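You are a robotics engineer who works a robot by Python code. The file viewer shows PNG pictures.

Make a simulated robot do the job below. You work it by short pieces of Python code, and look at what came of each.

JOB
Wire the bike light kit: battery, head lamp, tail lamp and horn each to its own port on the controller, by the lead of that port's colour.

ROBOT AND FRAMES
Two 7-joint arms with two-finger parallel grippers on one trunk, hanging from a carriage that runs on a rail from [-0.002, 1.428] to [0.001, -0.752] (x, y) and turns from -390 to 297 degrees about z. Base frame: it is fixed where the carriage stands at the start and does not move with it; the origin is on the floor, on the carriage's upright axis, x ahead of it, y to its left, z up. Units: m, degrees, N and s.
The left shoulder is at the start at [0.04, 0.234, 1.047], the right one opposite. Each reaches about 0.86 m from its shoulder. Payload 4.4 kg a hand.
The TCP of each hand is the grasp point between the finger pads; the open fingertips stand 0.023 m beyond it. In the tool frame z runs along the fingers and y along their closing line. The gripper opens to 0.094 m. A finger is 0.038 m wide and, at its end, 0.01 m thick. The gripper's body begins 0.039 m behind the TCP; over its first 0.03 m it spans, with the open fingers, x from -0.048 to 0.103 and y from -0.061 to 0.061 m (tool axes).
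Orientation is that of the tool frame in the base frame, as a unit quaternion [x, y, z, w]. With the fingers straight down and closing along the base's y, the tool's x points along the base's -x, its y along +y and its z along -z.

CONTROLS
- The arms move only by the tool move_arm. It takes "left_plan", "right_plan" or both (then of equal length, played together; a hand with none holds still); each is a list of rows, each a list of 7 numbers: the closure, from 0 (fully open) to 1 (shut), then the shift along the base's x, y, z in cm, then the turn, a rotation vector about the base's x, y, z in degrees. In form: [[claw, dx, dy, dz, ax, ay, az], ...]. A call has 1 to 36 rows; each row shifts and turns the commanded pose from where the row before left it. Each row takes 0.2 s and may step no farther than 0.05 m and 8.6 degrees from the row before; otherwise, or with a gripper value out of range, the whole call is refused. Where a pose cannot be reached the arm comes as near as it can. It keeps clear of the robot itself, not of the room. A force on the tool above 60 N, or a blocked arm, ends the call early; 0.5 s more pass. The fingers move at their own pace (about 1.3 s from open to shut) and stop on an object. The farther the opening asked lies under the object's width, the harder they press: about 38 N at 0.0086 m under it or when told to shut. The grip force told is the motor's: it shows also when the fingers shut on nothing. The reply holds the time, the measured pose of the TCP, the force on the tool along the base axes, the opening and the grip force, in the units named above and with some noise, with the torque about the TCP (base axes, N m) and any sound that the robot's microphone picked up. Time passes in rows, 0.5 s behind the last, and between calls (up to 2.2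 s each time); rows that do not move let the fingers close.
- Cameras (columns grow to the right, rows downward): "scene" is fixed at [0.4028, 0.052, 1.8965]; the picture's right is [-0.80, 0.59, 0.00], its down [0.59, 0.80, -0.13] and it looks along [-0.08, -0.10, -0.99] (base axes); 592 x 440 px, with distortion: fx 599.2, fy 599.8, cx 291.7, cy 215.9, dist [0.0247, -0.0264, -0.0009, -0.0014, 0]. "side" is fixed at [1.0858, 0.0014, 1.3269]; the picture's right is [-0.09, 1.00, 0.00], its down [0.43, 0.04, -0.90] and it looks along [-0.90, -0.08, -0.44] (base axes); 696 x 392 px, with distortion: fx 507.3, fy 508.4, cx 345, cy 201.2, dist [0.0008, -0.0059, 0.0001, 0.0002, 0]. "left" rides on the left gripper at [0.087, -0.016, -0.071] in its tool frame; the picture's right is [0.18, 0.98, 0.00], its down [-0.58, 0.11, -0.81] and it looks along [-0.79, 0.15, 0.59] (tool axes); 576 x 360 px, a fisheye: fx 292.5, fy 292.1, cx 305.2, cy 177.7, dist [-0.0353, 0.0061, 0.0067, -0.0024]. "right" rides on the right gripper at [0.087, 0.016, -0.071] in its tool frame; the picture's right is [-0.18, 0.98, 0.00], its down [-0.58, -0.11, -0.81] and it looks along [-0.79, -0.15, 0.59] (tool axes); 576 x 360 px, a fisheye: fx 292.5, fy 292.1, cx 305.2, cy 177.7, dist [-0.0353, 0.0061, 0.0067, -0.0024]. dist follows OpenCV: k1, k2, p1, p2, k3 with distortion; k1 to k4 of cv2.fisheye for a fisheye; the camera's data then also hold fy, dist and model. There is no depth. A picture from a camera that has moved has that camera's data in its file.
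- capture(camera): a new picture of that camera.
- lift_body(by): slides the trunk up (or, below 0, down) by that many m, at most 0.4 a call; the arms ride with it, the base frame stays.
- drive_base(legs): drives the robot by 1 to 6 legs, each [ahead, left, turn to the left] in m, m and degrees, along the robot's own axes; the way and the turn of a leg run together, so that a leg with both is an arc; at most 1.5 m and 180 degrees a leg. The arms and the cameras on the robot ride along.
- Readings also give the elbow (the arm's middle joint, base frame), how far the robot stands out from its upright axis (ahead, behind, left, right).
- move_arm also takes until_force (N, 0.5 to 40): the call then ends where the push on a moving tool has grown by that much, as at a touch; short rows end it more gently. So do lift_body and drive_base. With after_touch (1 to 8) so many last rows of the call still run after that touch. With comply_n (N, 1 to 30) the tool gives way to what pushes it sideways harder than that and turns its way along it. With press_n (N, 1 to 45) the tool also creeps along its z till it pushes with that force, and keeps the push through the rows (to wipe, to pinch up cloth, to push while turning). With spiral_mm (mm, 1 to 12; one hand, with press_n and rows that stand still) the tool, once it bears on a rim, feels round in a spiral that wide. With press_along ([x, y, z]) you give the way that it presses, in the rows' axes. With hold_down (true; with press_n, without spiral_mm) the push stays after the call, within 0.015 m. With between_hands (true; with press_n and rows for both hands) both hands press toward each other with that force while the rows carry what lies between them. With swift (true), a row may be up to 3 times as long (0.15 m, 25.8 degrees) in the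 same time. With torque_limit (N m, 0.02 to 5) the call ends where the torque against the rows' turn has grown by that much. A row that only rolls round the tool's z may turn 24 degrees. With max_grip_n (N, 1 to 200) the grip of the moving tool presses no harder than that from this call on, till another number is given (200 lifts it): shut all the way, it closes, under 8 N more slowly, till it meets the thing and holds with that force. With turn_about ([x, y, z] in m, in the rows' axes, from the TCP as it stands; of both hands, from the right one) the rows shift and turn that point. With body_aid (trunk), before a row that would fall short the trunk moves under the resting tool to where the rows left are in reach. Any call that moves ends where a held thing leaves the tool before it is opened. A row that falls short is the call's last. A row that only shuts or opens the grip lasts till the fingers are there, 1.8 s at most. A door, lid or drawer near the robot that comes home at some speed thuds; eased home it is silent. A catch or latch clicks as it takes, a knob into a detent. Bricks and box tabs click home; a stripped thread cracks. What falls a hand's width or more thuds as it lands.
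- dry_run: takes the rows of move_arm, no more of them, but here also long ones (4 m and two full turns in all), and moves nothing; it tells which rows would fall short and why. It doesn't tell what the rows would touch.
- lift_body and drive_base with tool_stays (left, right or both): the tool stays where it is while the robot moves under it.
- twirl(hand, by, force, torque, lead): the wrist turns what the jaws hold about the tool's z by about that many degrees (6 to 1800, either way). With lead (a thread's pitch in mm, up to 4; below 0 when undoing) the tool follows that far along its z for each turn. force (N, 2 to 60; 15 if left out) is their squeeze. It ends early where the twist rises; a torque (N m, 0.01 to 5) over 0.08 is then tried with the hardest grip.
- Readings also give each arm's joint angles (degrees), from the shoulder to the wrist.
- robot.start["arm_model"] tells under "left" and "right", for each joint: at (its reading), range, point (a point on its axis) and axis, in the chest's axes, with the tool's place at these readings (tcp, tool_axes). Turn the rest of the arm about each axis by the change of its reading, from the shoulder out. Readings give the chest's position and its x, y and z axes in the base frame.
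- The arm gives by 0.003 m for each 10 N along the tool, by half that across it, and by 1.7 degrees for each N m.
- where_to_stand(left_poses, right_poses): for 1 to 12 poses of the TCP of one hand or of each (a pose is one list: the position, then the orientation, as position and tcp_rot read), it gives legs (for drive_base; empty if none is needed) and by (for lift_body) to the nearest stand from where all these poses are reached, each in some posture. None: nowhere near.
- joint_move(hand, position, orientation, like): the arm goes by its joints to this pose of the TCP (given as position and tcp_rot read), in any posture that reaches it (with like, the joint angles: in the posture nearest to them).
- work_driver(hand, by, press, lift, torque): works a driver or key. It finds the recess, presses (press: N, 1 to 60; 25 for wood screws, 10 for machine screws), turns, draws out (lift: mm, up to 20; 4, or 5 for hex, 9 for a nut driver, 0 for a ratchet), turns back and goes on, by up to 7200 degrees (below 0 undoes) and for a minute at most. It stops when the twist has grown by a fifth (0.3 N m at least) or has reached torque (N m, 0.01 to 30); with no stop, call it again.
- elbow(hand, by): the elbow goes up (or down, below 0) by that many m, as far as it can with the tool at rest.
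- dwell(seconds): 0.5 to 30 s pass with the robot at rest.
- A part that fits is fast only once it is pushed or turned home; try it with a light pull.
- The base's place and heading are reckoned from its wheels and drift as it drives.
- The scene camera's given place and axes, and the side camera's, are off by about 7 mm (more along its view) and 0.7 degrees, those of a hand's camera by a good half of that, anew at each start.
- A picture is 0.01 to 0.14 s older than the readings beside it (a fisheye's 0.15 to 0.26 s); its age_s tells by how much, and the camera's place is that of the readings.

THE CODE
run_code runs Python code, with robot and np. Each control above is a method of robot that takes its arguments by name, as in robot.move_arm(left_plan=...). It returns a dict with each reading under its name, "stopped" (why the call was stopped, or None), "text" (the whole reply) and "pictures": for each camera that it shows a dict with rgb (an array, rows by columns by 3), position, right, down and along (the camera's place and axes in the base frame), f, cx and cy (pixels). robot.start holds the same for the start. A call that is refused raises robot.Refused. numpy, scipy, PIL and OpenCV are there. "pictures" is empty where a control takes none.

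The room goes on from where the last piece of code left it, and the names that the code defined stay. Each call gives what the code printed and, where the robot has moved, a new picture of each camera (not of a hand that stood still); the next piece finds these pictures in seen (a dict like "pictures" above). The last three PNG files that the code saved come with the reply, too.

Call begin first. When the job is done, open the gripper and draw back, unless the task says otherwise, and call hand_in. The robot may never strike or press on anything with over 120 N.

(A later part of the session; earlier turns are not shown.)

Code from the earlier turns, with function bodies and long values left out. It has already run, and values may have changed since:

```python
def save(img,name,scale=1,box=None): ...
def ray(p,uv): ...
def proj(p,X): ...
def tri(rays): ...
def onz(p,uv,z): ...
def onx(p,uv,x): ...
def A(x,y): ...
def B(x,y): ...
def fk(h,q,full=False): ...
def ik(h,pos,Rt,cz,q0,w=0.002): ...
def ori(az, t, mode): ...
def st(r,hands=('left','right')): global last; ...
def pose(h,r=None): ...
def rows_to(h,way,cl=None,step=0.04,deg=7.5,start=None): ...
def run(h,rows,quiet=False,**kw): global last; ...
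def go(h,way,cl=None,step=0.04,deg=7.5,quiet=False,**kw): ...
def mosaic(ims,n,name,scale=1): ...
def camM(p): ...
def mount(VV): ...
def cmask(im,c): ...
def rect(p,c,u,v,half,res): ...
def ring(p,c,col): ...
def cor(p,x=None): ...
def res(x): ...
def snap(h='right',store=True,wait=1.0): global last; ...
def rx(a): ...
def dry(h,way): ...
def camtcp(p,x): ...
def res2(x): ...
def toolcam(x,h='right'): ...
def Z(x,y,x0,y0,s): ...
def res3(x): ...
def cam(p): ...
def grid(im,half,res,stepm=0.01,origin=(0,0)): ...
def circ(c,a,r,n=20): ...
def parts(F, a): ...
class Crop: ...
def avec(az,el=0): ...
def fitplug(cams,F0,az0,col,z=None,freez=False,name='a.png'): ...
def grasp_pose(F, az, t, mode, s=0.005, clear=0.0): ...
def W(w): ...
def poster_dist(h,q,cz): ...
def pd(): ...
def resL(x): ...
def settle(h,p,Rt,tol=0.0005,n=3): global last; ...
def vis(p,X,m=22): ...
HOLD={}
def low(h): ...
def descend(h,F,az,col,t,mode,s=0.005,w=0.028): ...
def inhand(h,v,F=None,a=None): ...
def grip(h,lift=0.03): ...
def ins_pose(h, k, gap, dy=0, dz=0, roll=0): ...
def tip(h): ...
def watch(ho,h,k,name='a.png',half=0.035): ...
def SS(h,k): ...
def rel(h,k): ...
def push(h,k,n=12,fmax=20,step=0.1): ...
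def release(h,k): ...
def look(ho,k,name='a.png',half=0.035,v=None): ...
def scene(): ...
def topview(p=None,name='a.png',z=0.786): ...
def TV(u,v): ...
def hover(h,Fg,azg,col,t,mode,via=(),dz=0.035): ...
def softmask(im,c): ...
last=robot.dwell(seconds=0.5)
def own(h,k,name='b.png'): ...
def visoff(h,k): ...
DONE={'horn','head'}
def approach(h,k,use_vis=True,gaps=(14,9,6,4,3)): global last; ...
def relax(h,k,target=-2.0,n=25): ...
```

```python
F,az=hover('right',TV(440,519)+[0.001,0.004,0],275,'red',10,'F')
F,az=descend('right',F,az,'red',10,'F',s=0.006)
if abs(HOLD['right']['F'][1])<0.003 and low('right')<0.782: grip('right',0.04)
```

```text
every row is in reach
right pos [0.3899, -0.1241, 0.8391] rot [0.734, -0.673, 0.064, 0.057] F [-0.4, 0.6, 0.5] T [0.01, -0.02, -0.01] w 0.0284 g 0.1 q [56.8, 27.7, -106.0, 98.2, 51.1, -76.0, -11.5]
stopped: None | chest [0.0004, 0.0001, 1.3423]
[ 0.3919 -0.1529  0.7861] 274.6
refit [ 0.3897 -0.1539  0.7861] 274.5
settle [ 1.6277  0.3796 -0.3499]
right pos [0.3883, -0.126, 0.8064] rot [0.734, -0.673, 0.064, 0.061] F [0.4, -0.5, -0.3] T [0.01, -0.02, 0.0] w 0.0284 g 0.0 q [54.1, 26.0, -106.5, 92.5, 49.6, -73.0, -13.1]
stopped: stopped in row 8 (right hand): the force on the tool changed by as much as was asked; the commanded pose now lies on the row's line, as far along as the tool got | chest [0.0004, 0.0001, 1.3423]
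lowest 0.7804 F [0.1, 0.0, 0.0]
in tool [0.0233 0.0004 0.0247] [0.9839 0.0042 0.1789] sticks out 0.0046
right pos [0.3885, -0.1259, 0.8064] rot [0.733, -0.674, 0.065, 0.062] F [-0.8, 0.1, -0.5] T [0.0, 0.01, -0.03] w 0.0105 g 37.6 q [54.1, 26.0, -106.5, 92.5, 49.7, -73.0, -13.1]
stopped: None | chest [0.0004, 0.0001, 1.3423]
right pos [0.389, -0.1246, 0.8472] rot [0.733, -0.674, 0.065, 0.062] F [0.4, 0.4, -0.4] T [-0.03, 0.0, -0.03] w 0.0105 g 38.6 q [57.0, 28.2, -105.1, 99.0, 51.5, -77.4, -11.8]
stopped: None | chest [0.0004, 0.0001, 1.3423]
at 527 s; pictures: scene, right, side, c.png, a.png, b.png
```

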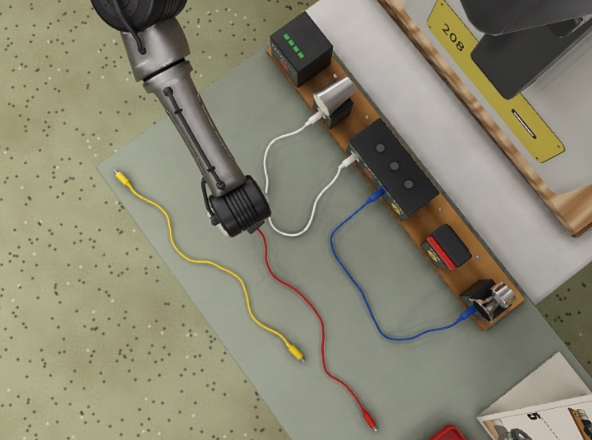

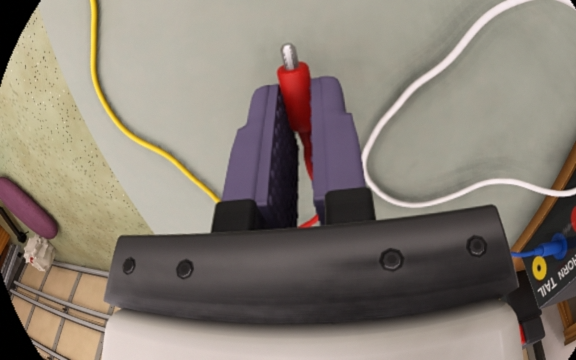

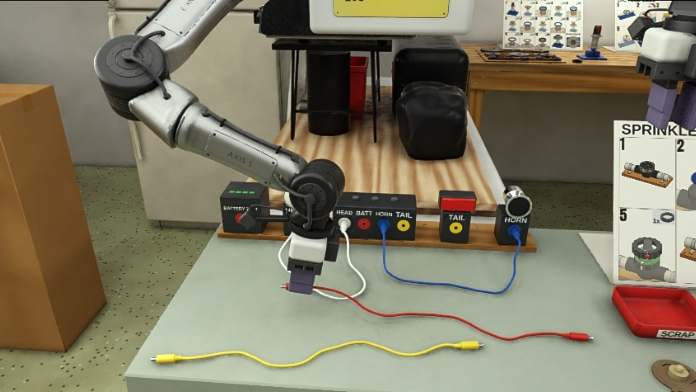

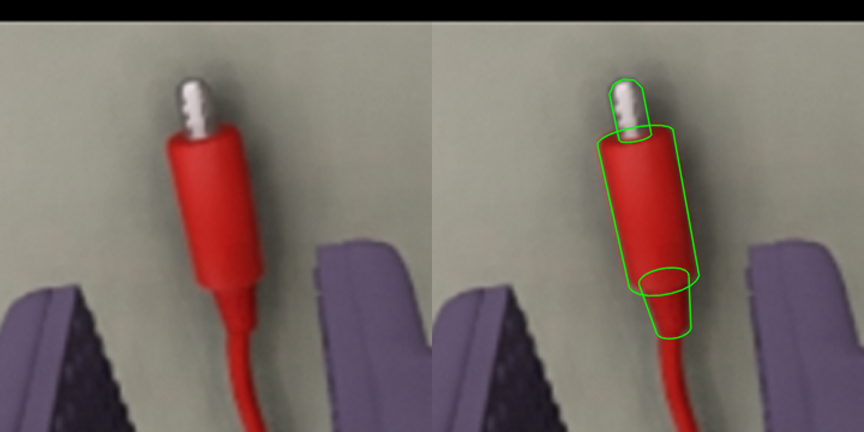

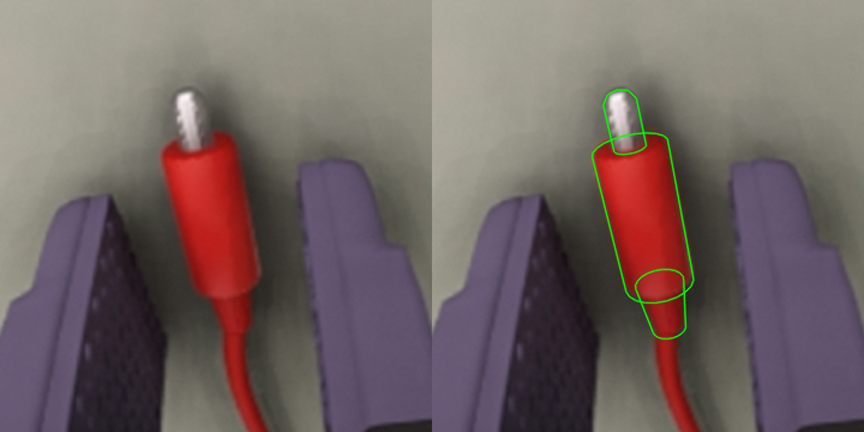

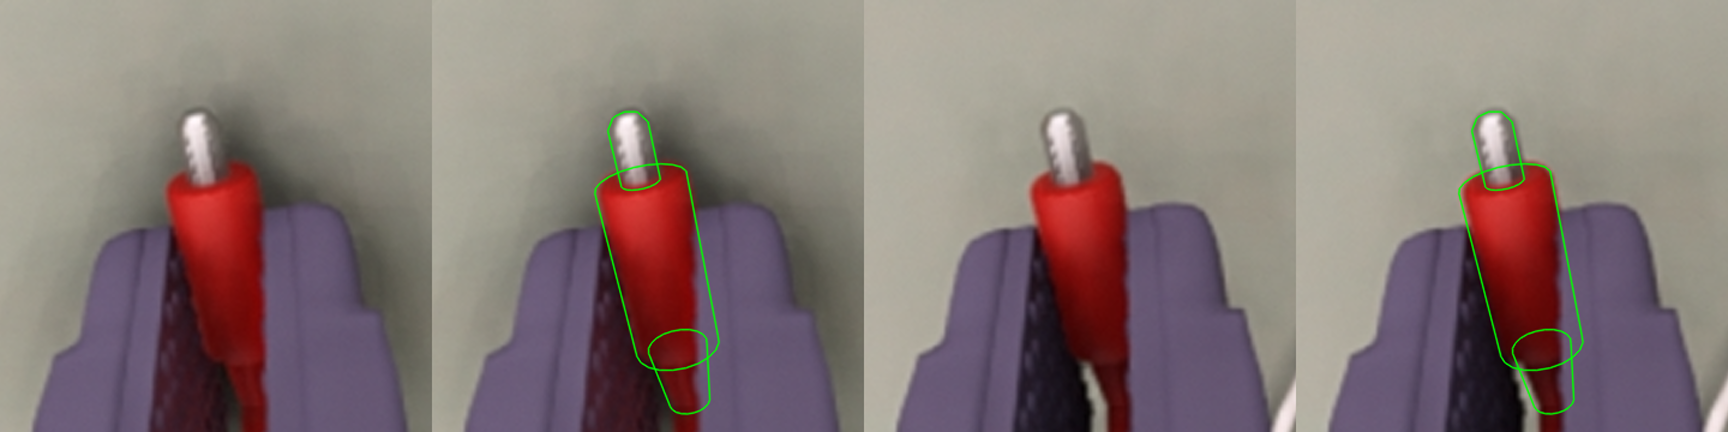

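```python
p,Rt=ins_pose('right','batt',0.025); print(p)
way=[([0.395,-0.30,0.85],ori(262,10,'F')),([0.35,-0.335,0.85],ori(215,10,'F')),([0.27,-0.30,0.85],Rt),(p,Rt)]
d=dry('right',way+[ins_pose('right','batt',-0.012)])
go('right',way,step=0.012,deg=5,until_force=6)
wayL=[([0.34,0.1,1.02],ori(270,5,'B')),([0.28,-0.08,0.93],ori(255,20,'B')),([0.27,-0.11,0.895],ori(252,22,'B'))]
d=dry('left',wayL)
if 'every' in d['text']: go('left',wayL,cl=0)
v,c=watch('left','right','batt',half=0.05); print(rel('right','batt'))
v=snap('right',store=False); save(inhand('right',v),'b.png')
```

```text
[ 0.2258 -0.2916  0.8468]
every row is in reach
right pos [0.2258, -0.2929, 0.8458] rot [-0.001, 0.996, 0.001, -0.089] F [-0.3, 0.3, -0.1] T [-0.03, 0.01, 0.01] w 0.0105 g 37.8 q [36.3, 62.5, -94.7, 120.5, 47.7, -65.5, 68.4]
stopped: None | chest [-0.0007, -0.0004, 1.3422]
every row is in reach
left pos [0.2714, -0.1094, 0.8961] rot [0.795, 0.576, -0.156, 0.112] F [0.3, 1.0, 0.1] T [0.0, 0.02, 0.0] w 0.0938 g 0.1 q [58.1, 7.8, -109.5, 104.0, 53.7, -55.4, -2.5]
stopped: None | chest [-0.0011, 0.0003, 1.3435]
[24.3 -0.2 -0.5]
at 549 s; pictures: scene, right, left, side, a.png, b.png
```

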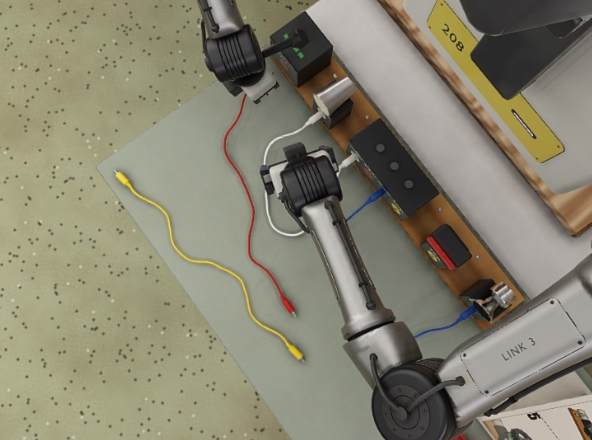

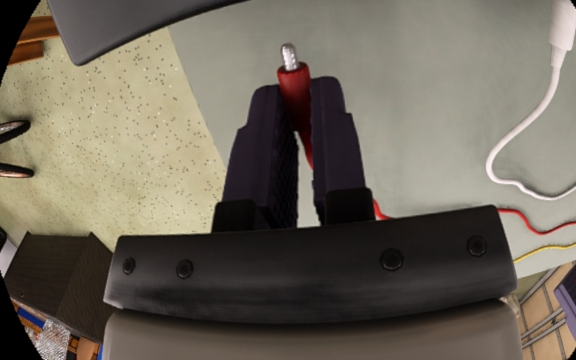

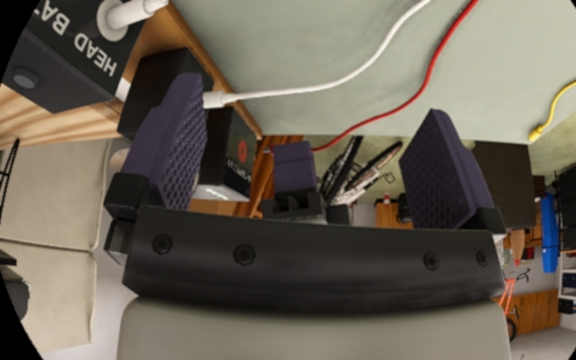

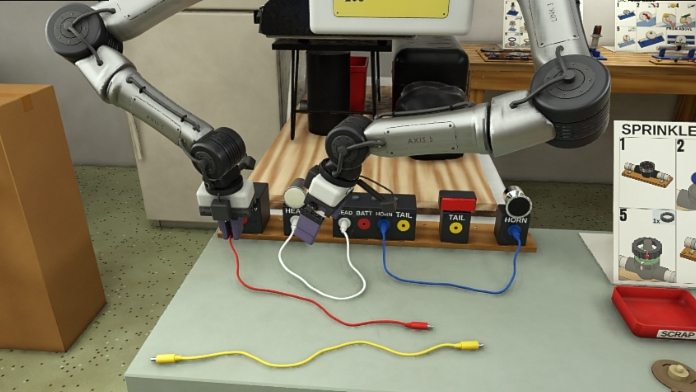

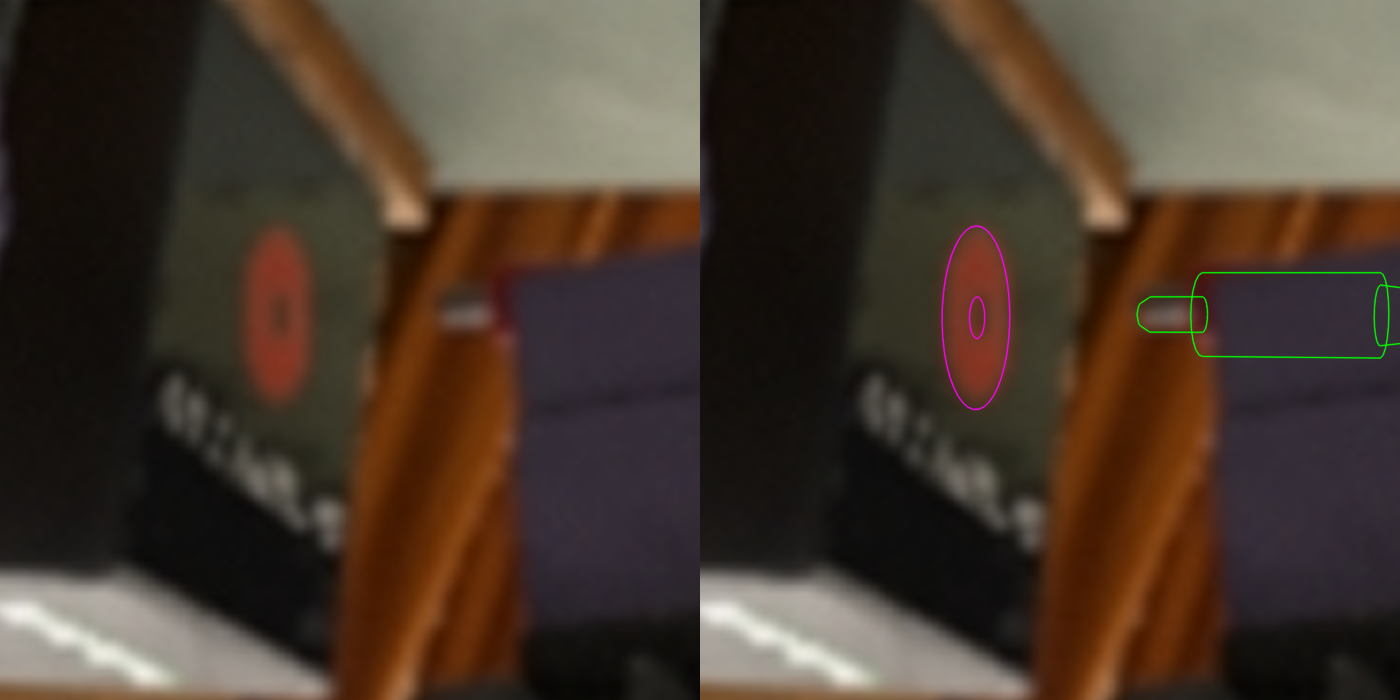

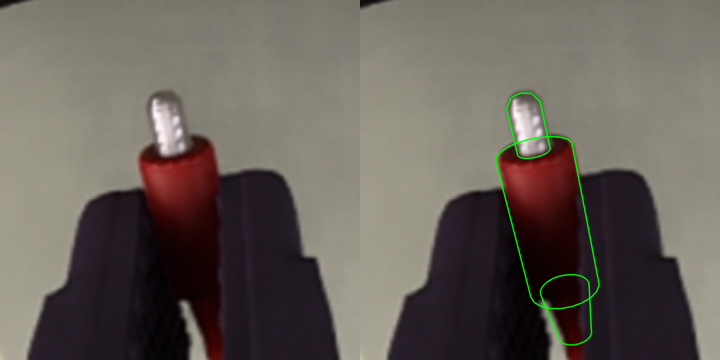

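```python
approach('right','batt',use_vis=False,gaps=(16,10,6))
v,c=watch('left','right','batt',half=0.04)
```

```text
gap [24.3 -0.2 -0.5] rings 0 [0. 0. 0.]
gap [16.8  0.5 -0.5] rings 0 [0. 0. 0.]
gap [11.  -1.1 -0.7] rings 0 [0. 0. 0.]
final [ 5.  -0.   0.1]
right pos [0.2012, -0.2918, 0.8472] rot [0.0, 0.996, 0.002, -0.089] F [0.5, 1.4, 0.4] T [0.05, 0.0, -0.01] w 0.0105 g 37.9 q [35.0, 63.7, -96.5, 123.2, 44.4, -64.9, 71.3]
stopped: stopped in row 6 (right hand): the force on the tool changed by as much as was asked; the commanded pose now lies on the row's line, as far along as the tool got | chest [-0.001, 0.0004, 1.3435]
at resistance [ 0.4 -0.1  0.3] [0.5, 1.4, 0.4] [0.05, 0.0, -0.01]
at 557 s; pictures: scene, right, side, a.png
```

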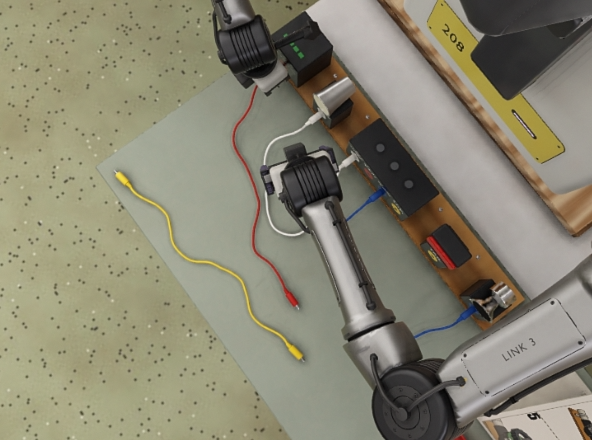

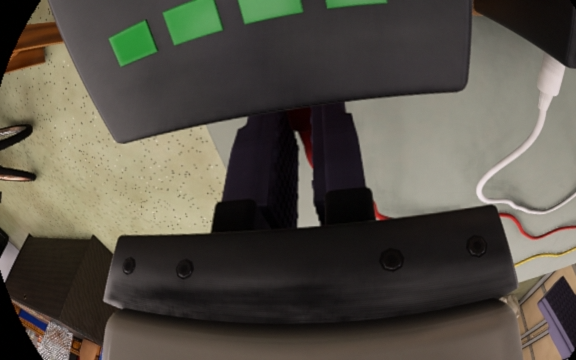

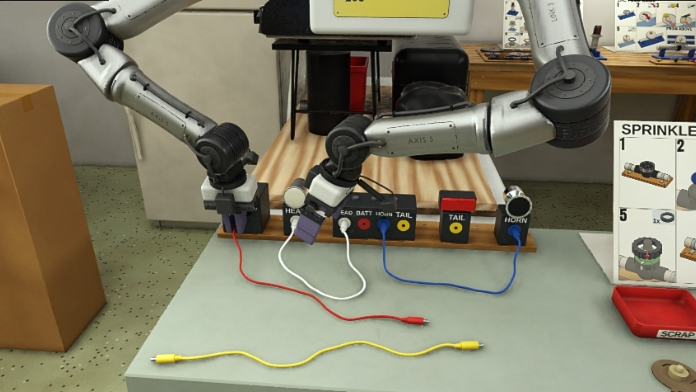

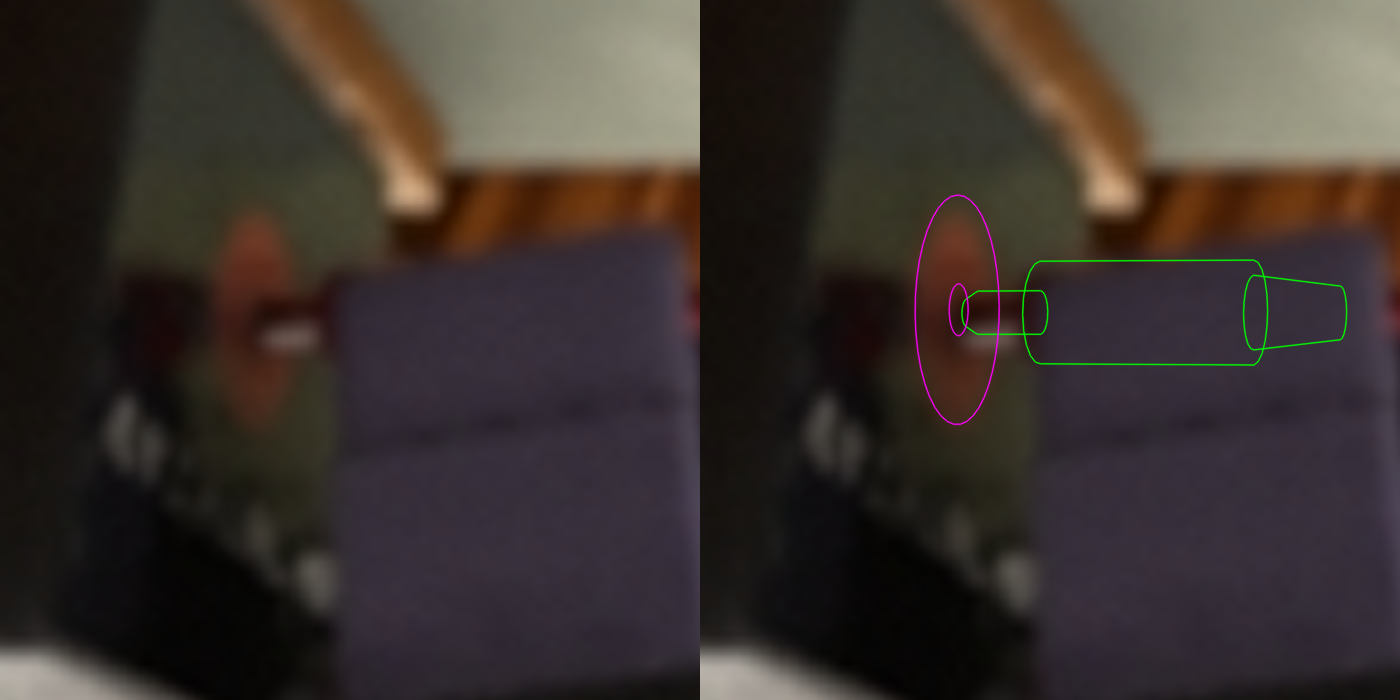

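```python
r=push('right','batt',24,15)
v,c=watch('left','right','batt',half=0.04)
```

```text
[ 0.4 -0.1  0.3] [0.6, 2.1, 0.7] [0.01, -0.02, -0.09] 0.0105
[ 0.2 -0.1  0.3] [1.4, 2.7, 0.9] [0.07, -0.02, -0.08] 0.0105
[-0.4 -0.5  0.3] [2.0, 2.2, 0.1] [0.05, -0.02, -0.08] 0.0105
[-0.7 -0.5  0.4] [2.8, 3.3, 0.1] [0.05, -0.05, -0.1] 0.0105
[-0.4  0.6 -1.4] [3.7, 0.2, -0.8] [0.02, -0.11, -0.04] 0.0105
[-1.4  0.9 -0.8] [3.6, 0.6, 1.1] [0.03, -0.08, -0.02] 0.0105
[-1.4  0.9 -0.8] [4.4, 2.7, 1.5] [0.04, -0.05, -0.02] 0.0105
[-1.7  0.9 -0.9] [5.7, 0.5, 1.3] [0.07, 0.0, -0.08] 0.0105
[-2.2  0.   0.1] [7.1, 0.8, 1.4] [0.02, -0.11, 0.0] 0.0105
[-2.5  1.  -0. ] [9.3, 1.1, -0.8] [-0.01, -0.2, -0.05] 0.0105
[-2.6  1.   0. ] [8.8, 1.7, 1.6] [0.03, -0.13, -0.04] 0.0105
[-2.7  1.  -0. ] [9.3, 2.5, 0.1] [0.0, -0.15, -0.07] 0.0105
[-3.   1.1  0.1] [10.5, 1.8, 0.4] [0.07, -0.14, -0.06] 0.0105
  >> heard: snap
[-6.9  0.1 -0.2] [7.9, 3.7, 0.8] [0.05, -0.11, -0.07] 0.0105
[-7.5 -0.3 -0.1] [9.0, 2.8, 1.2] [0.03, -0.12, -0.08] 0.0105
[-7.5 -0.3 -0.1] [8.8, 2.2, 1.8] [0.07, -0.13, -0.09] 0.0105
[-7.5 -0.1 -0.1] [11.5, 1.0, 1.8] [0.03, -0.22, -0.04] 0.0105
[-7.6 -0.2 -0. ] [13.5, 2.5, 1.4] [0.04, -0.29, -0.07] 0.0105
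[-7.6 -0.2 -0. ] [14.0, 1.4, -0.2] [0.04, -0.31, -0.05] 0.0105
[-7.7 -0.3 -0.1] [15.9, 2.1, -0.2] [0.0, -0.38, -0.06] 0.0105
at 576 s; pictures: scene, right, left, side, a.png
```

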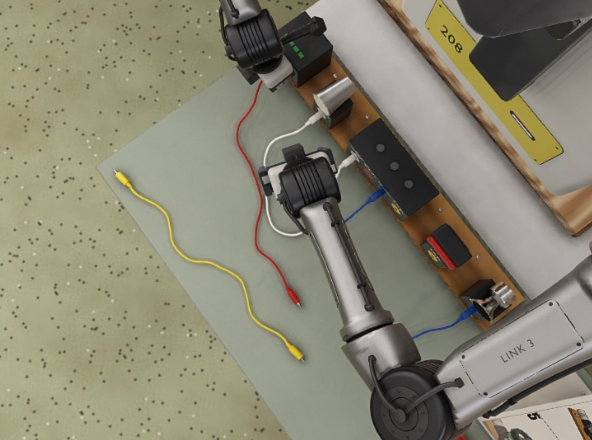

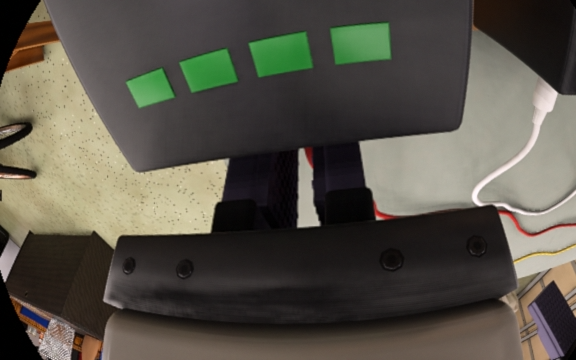

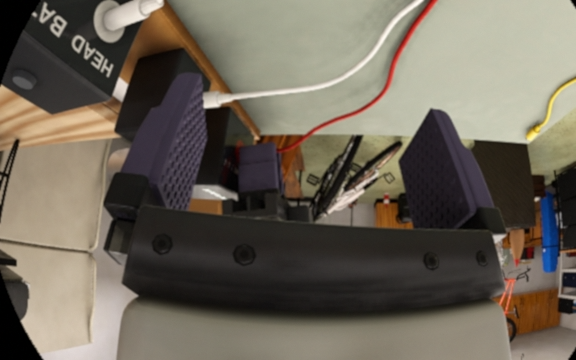

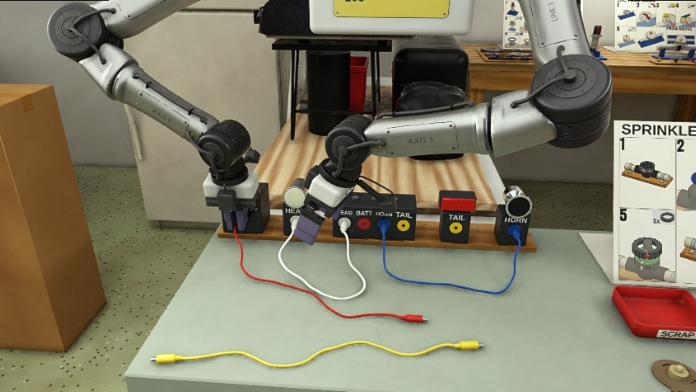

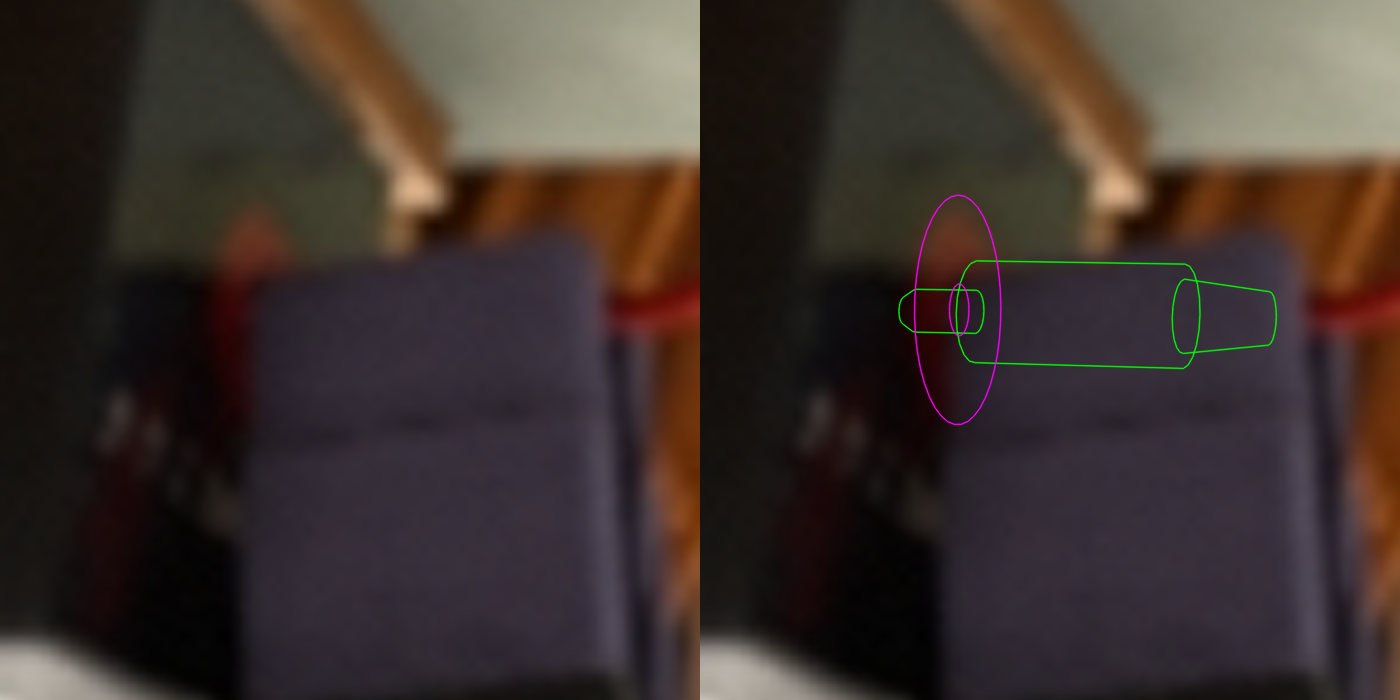

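```python
relax('right','batt')
release('right','batt'); DONE.add('batt')
_=look('left','batt')
go('left',[([0.30,-0.03,0.98],ori(260,15,'B')),([0.33,0.30,1.08],ori(262,10,'B'))]); print(pd())
go('right',[([0.33,-0.33,1.0],ori(270,0,'F'))])
sc=topview(name='b.png')
```

```text
pull test -7.7 [-7.5 -0.2  0.1] [-3.7, 2.6, 0.4]
before opening [0.7, 1.5, 0.2]
right pos [0.2567, -0.2924, 0.9242] rot [0.001, 0.996, 0.002, -0.088] F [-0.1, -0.1, -0.3] T [0.03, 0.01, 0.0] w 0.0223 g 0.0 q [43.3, 66.8, -89.8, 129.2, 56.9, -73.9, 67.1]
stopped: None | chest [-0.0004, -0.0003, 1.3415]
left pos [0.3319, 0.2996, 1.0788] rot [0.751, 0.654, -0.067, 0.06] F [0.1, -0.2, 0.1] T [0.02, -0.01, -0.03] w 0.0938 g 0.1 q [85.9, 76.0, -107.0, 135.3, 80.5, -67.8, -38.5]
stopped: None | chest [-0.0003, -0.0003, 1.3419]
0.249
right pos [0.3306, -0.3307, 0.9986] rot [0.708, -0.706, -0.001, 0.0] F [-0.7, -0.4, 0.0] T [-0.03, -0.04, -0.02] w 0.0223 g 0.0 q [59.5, 73.4, -91.6, 130.0, 62.9, -72.6, -29.4]
stopped: None | chest [-0.0004, -0.0003, 1.3413]
at 601 s; pictures: scene, right, left, side, a.png, b.png
```

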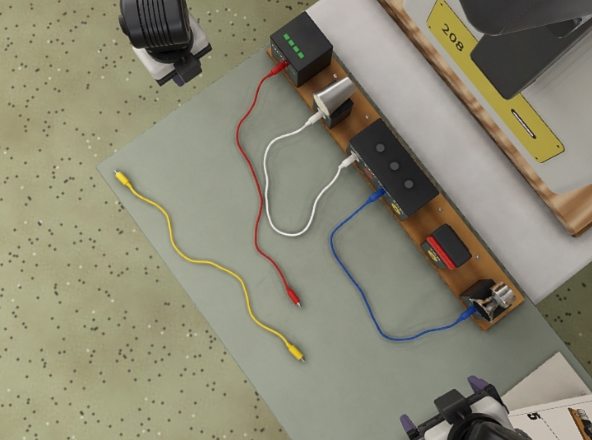

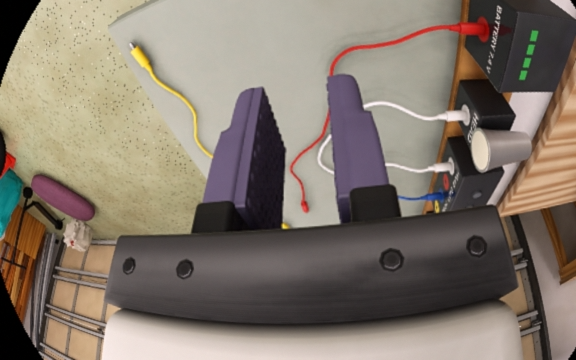

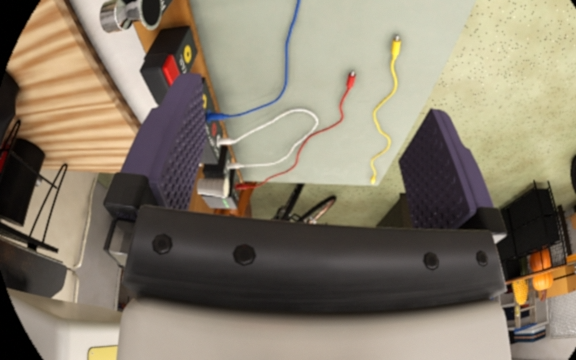

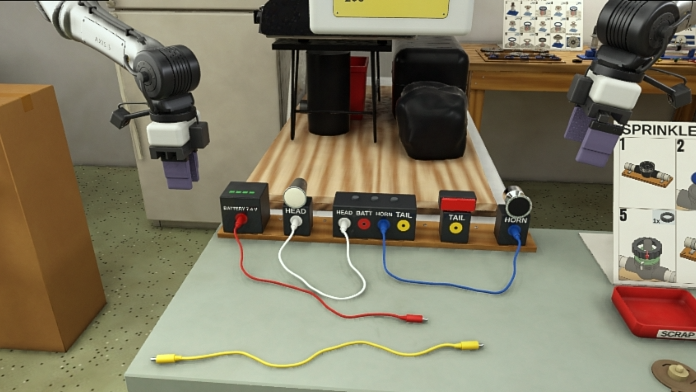

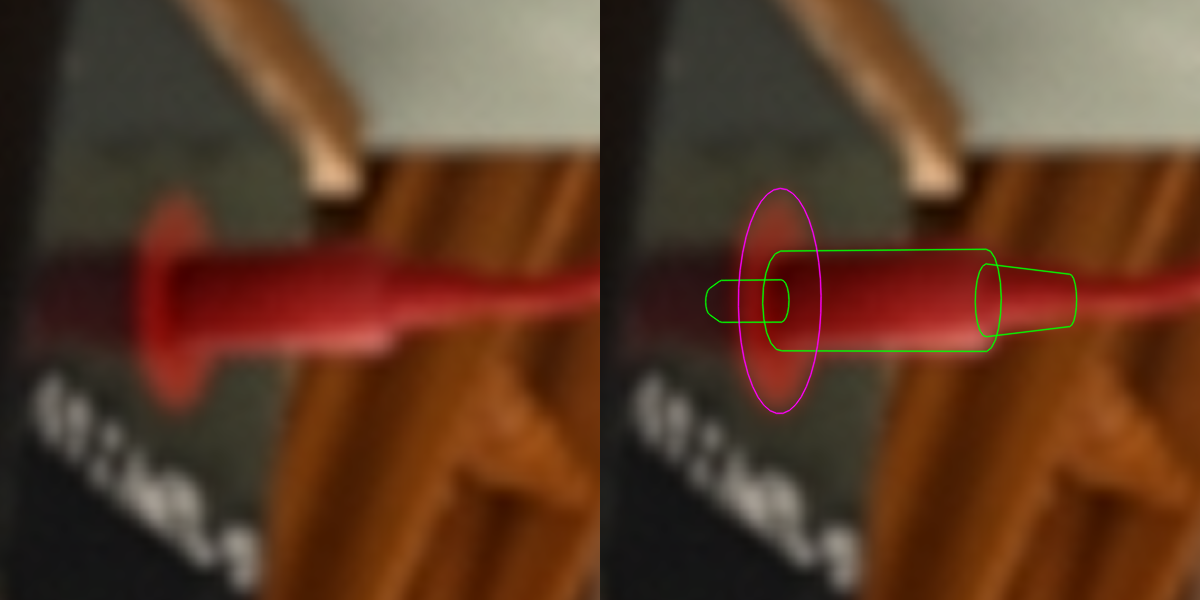

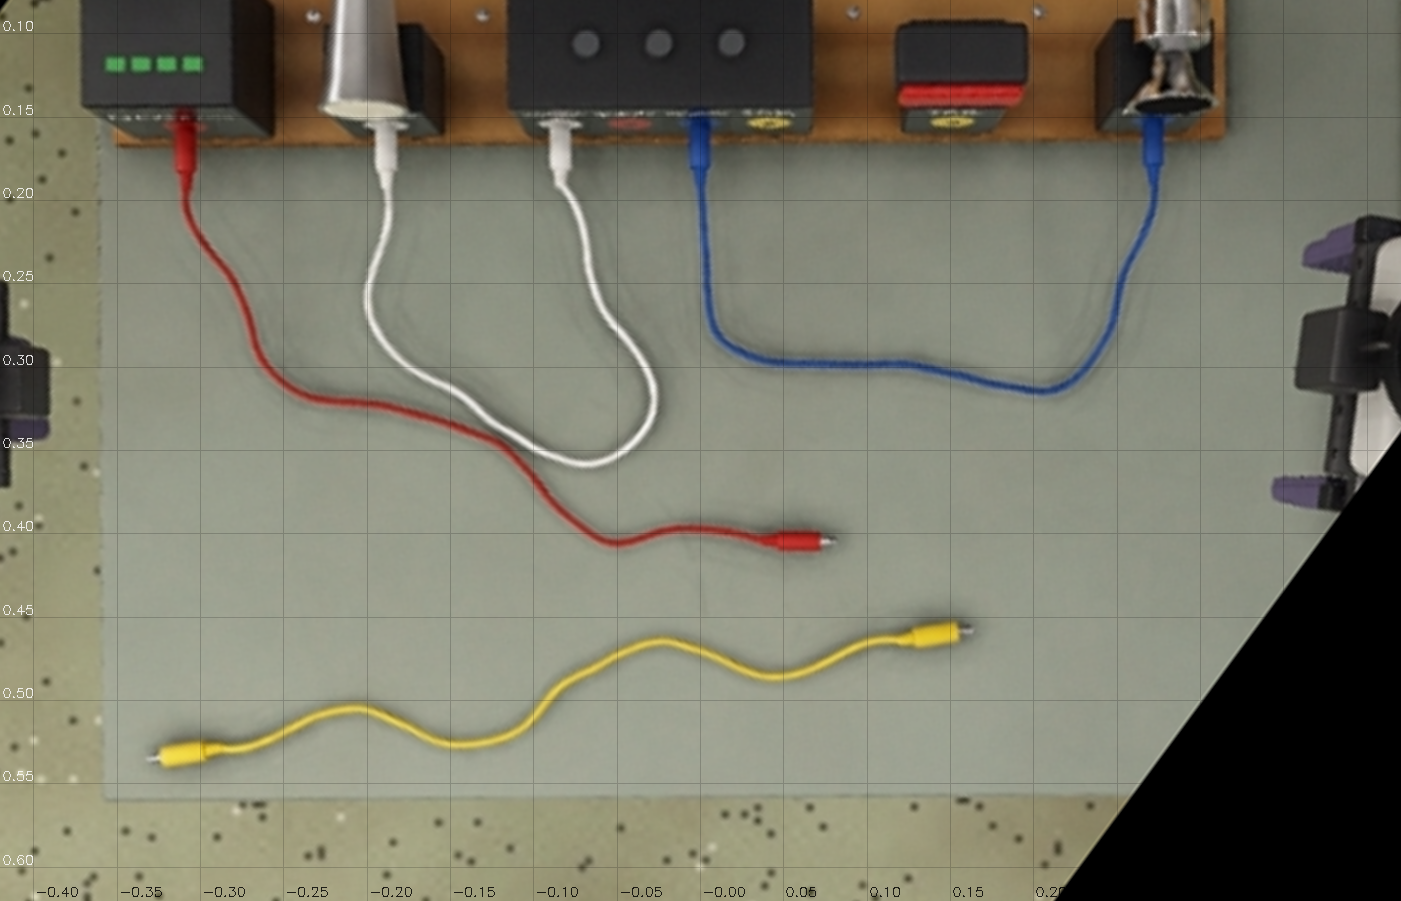

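```python
F,az=hover('right',TV(821,541)+[0.001,0.002,0],90,'red',8,'B',via=[([0.38,-0.1,0.95],ori(90,5,'B'))])
F,az=descend('right',F,az,'red',8,'B',s=0.006)
if abs(HOLD['right']['F'][1])<0.003 and low('right')<0.782: grip('right',0.03)
```

```text
every row is in reach
right pos [0.4045, 0.0464, 0.8424] rot [0.706, -0.704, -0.047, -0.049] F [-0.3, -0.1, 0.5] T [-0.03, 0.02, 0.03] w 0.0284 g 0.1 q [49.8, 11.3, -94.1, 84.4, 52.2, -68.3, -10.9]
stopped: None | chest [-0.0004, -0.0003, 1.3419]
[0.4057 0.0713 0.7861] 88.4
refit [0.4056 0.0717 0.7861] 88.5
settle [-0.2092  1.5607 -0.0205]
right pos [0.4056, 0.0454, 0.8043] rot [-0.697, 0.713, 0.048, 0.051] F [0.8, -0.7, 0.4] T [-0.02, 0.0, 0.0] w 0.0284 g 0.0 q [47.6, 9.8, -95.4, 78.1, 51.5, -63.7, -12.3]
stopped: stopped in row 7 (right hand): the force on the tool changed by as much as was asked; the commanded pose now lies on the row's line, as far along as the tool got | chest [-0.0004, -0.0003, 1.3419]
lowest 0.7789 F [0.4, -0.1, -0.1]
in tool [-0.0231  0.0008  0.023 ] [-0.9901 -0.0107  0.1398] sticks out 0.004
right pos [0.4063, 0.0427, 0.8046] rot [-0.697, 0.713, 0.048, 0.05] F [0.9, 0.2, -0.3] T [0.0, -0.02, -0.02] w 0.0103 g 38.1 q [47.6, 9.9, -95.4, 78.1, 51.6, -63.7, -12.4]
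stopped: None | chest [-0.0004, -0.0003, 1.3419]
right pos [0.4054, 0.0437, 0.836] rot [-0.697, 0.713, 0.048, 0.05] F [-0.1, 0.2, 0.1] T [0.01, -0.06, -0.01] w 0.0103 g 37.9 q [49.5, 11.4, -94.3, 83.4, 52.1, -67.2, -10.4]
stopped: None | chest [-0.0004, -0.0003, 1.3419]
at 618 s; pictures: scene, right, side, c.png, a.png, b.png
```

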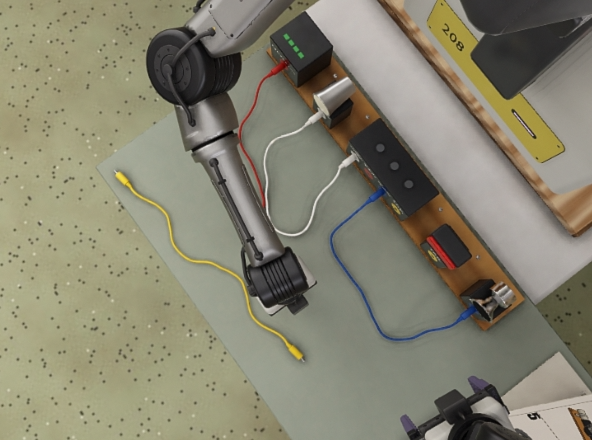

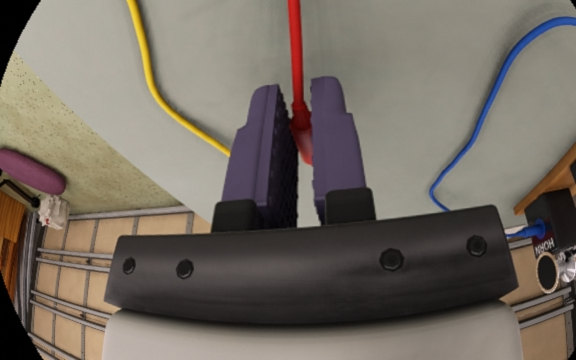

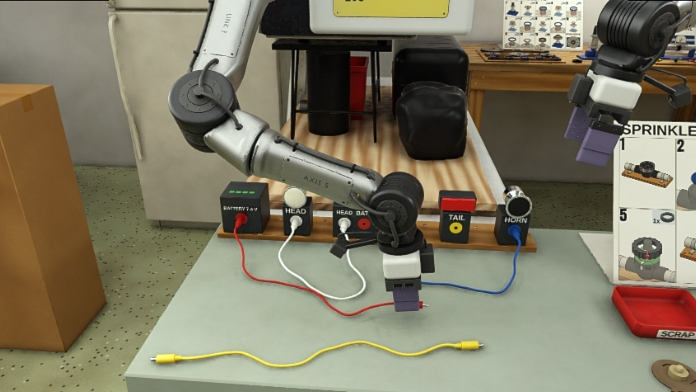

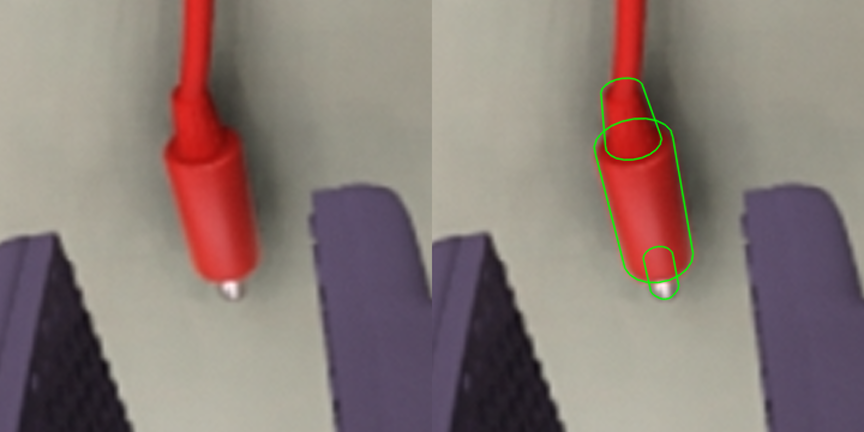

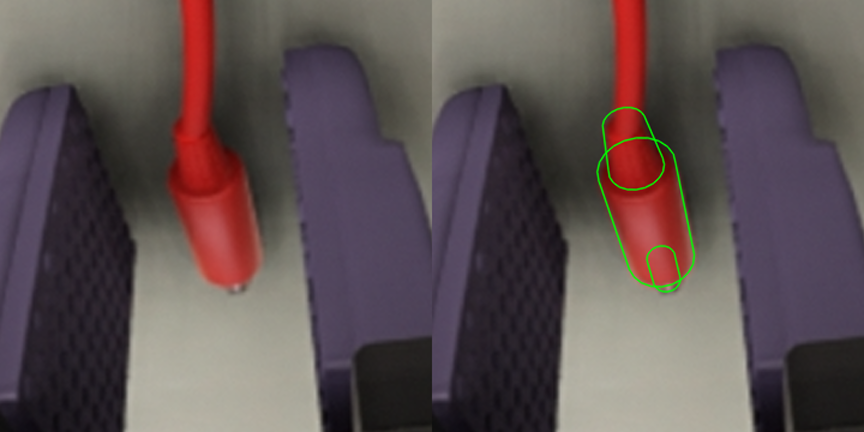

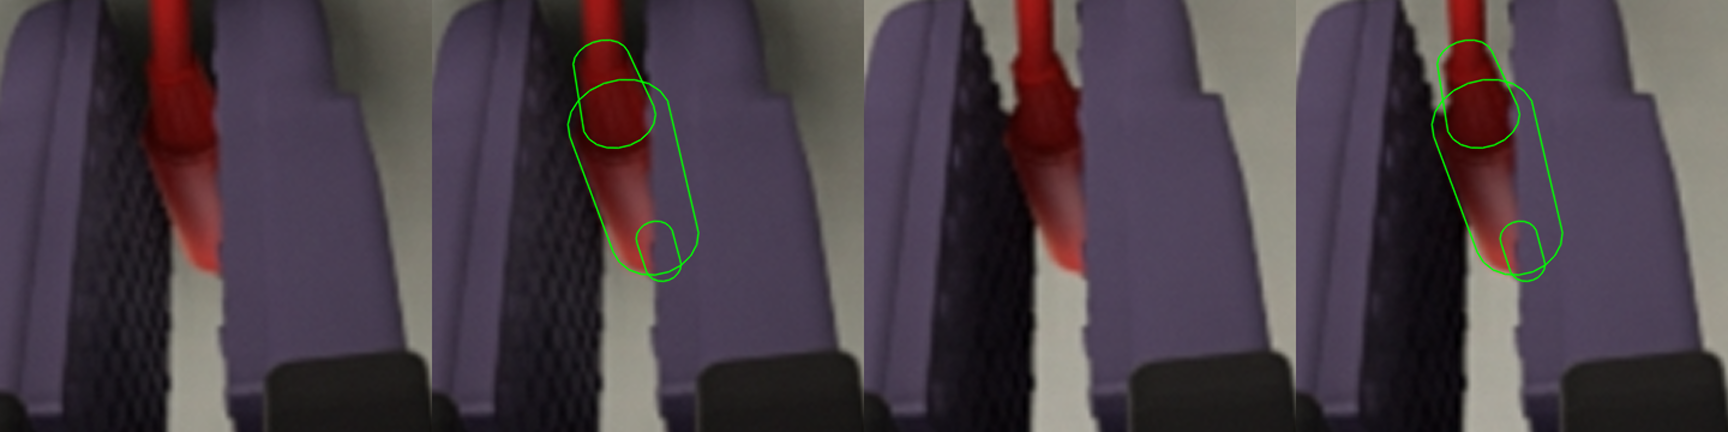

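```python
p,Rt=ins_pose('right','cbatt',0.025); print(p)
way=[([0.39,0.0,0.91],ori(110,8,'B')),([0.32,-0.025,0.92],ori(160,8,'B')),([0.245,-0.034,0.885],Rt),(p,Rt)]
d=dry('right',way+[ins_pose('right','cbatt',-0.012)])
go('right',way,step=0.012,deg=5,until_force=6)
wayL=[([0.29,0.17,0.95],ori(255,20,'B')),([0.265,0.135,0.895],ori(252,22,'B'))]
d=dry('left',wayL)
if 'every' in d['text']: go('left',wayL,cl=0); print(pd())
own('right','cbatt')
v,c=watch('left','right','cbatt',half=0.05); print(rel('right','cbatt'))
```

```text
[ 0.225  -0.036   0.8465]
every row is in reach
right pos [0.225, -0.0357, 0.8464] rot [0.998, 0.001, -0.068, 0.001] F [0.6, 0.2, -0.2] T [-0.03, 0.02, 0.0] w 0.0104 g 37.9 q [55.5, 18.8, -117.5, 112.6, 50.4, -70.3, -72.6]
stopped: None | chest [-0.0004, -0.0002, 1.3417]
every row is in reach
left pos [0.2642, 0.1363, 0.8952] rot [0.793, 0.579, -0.155, 0.112] F [0.3, 0.4, 0.3] T [-0.02, 0.01, 0.01] w 0.0938 g 0.2 q [57.8, 47.1, -112.6, 123.8, 51.4, -47.6, -21.4]
stopped: None | chest [-0.0006, -0.0006, 1.3434]
0.2
ctail seen off by [ 0.  -1.2  0.5]
tail seen off by [ 0.  -1.6  0.5]
[25.  -0.  -0.6]
at 634 s; pictures: scene, right, left, side, b.png, a.png
```

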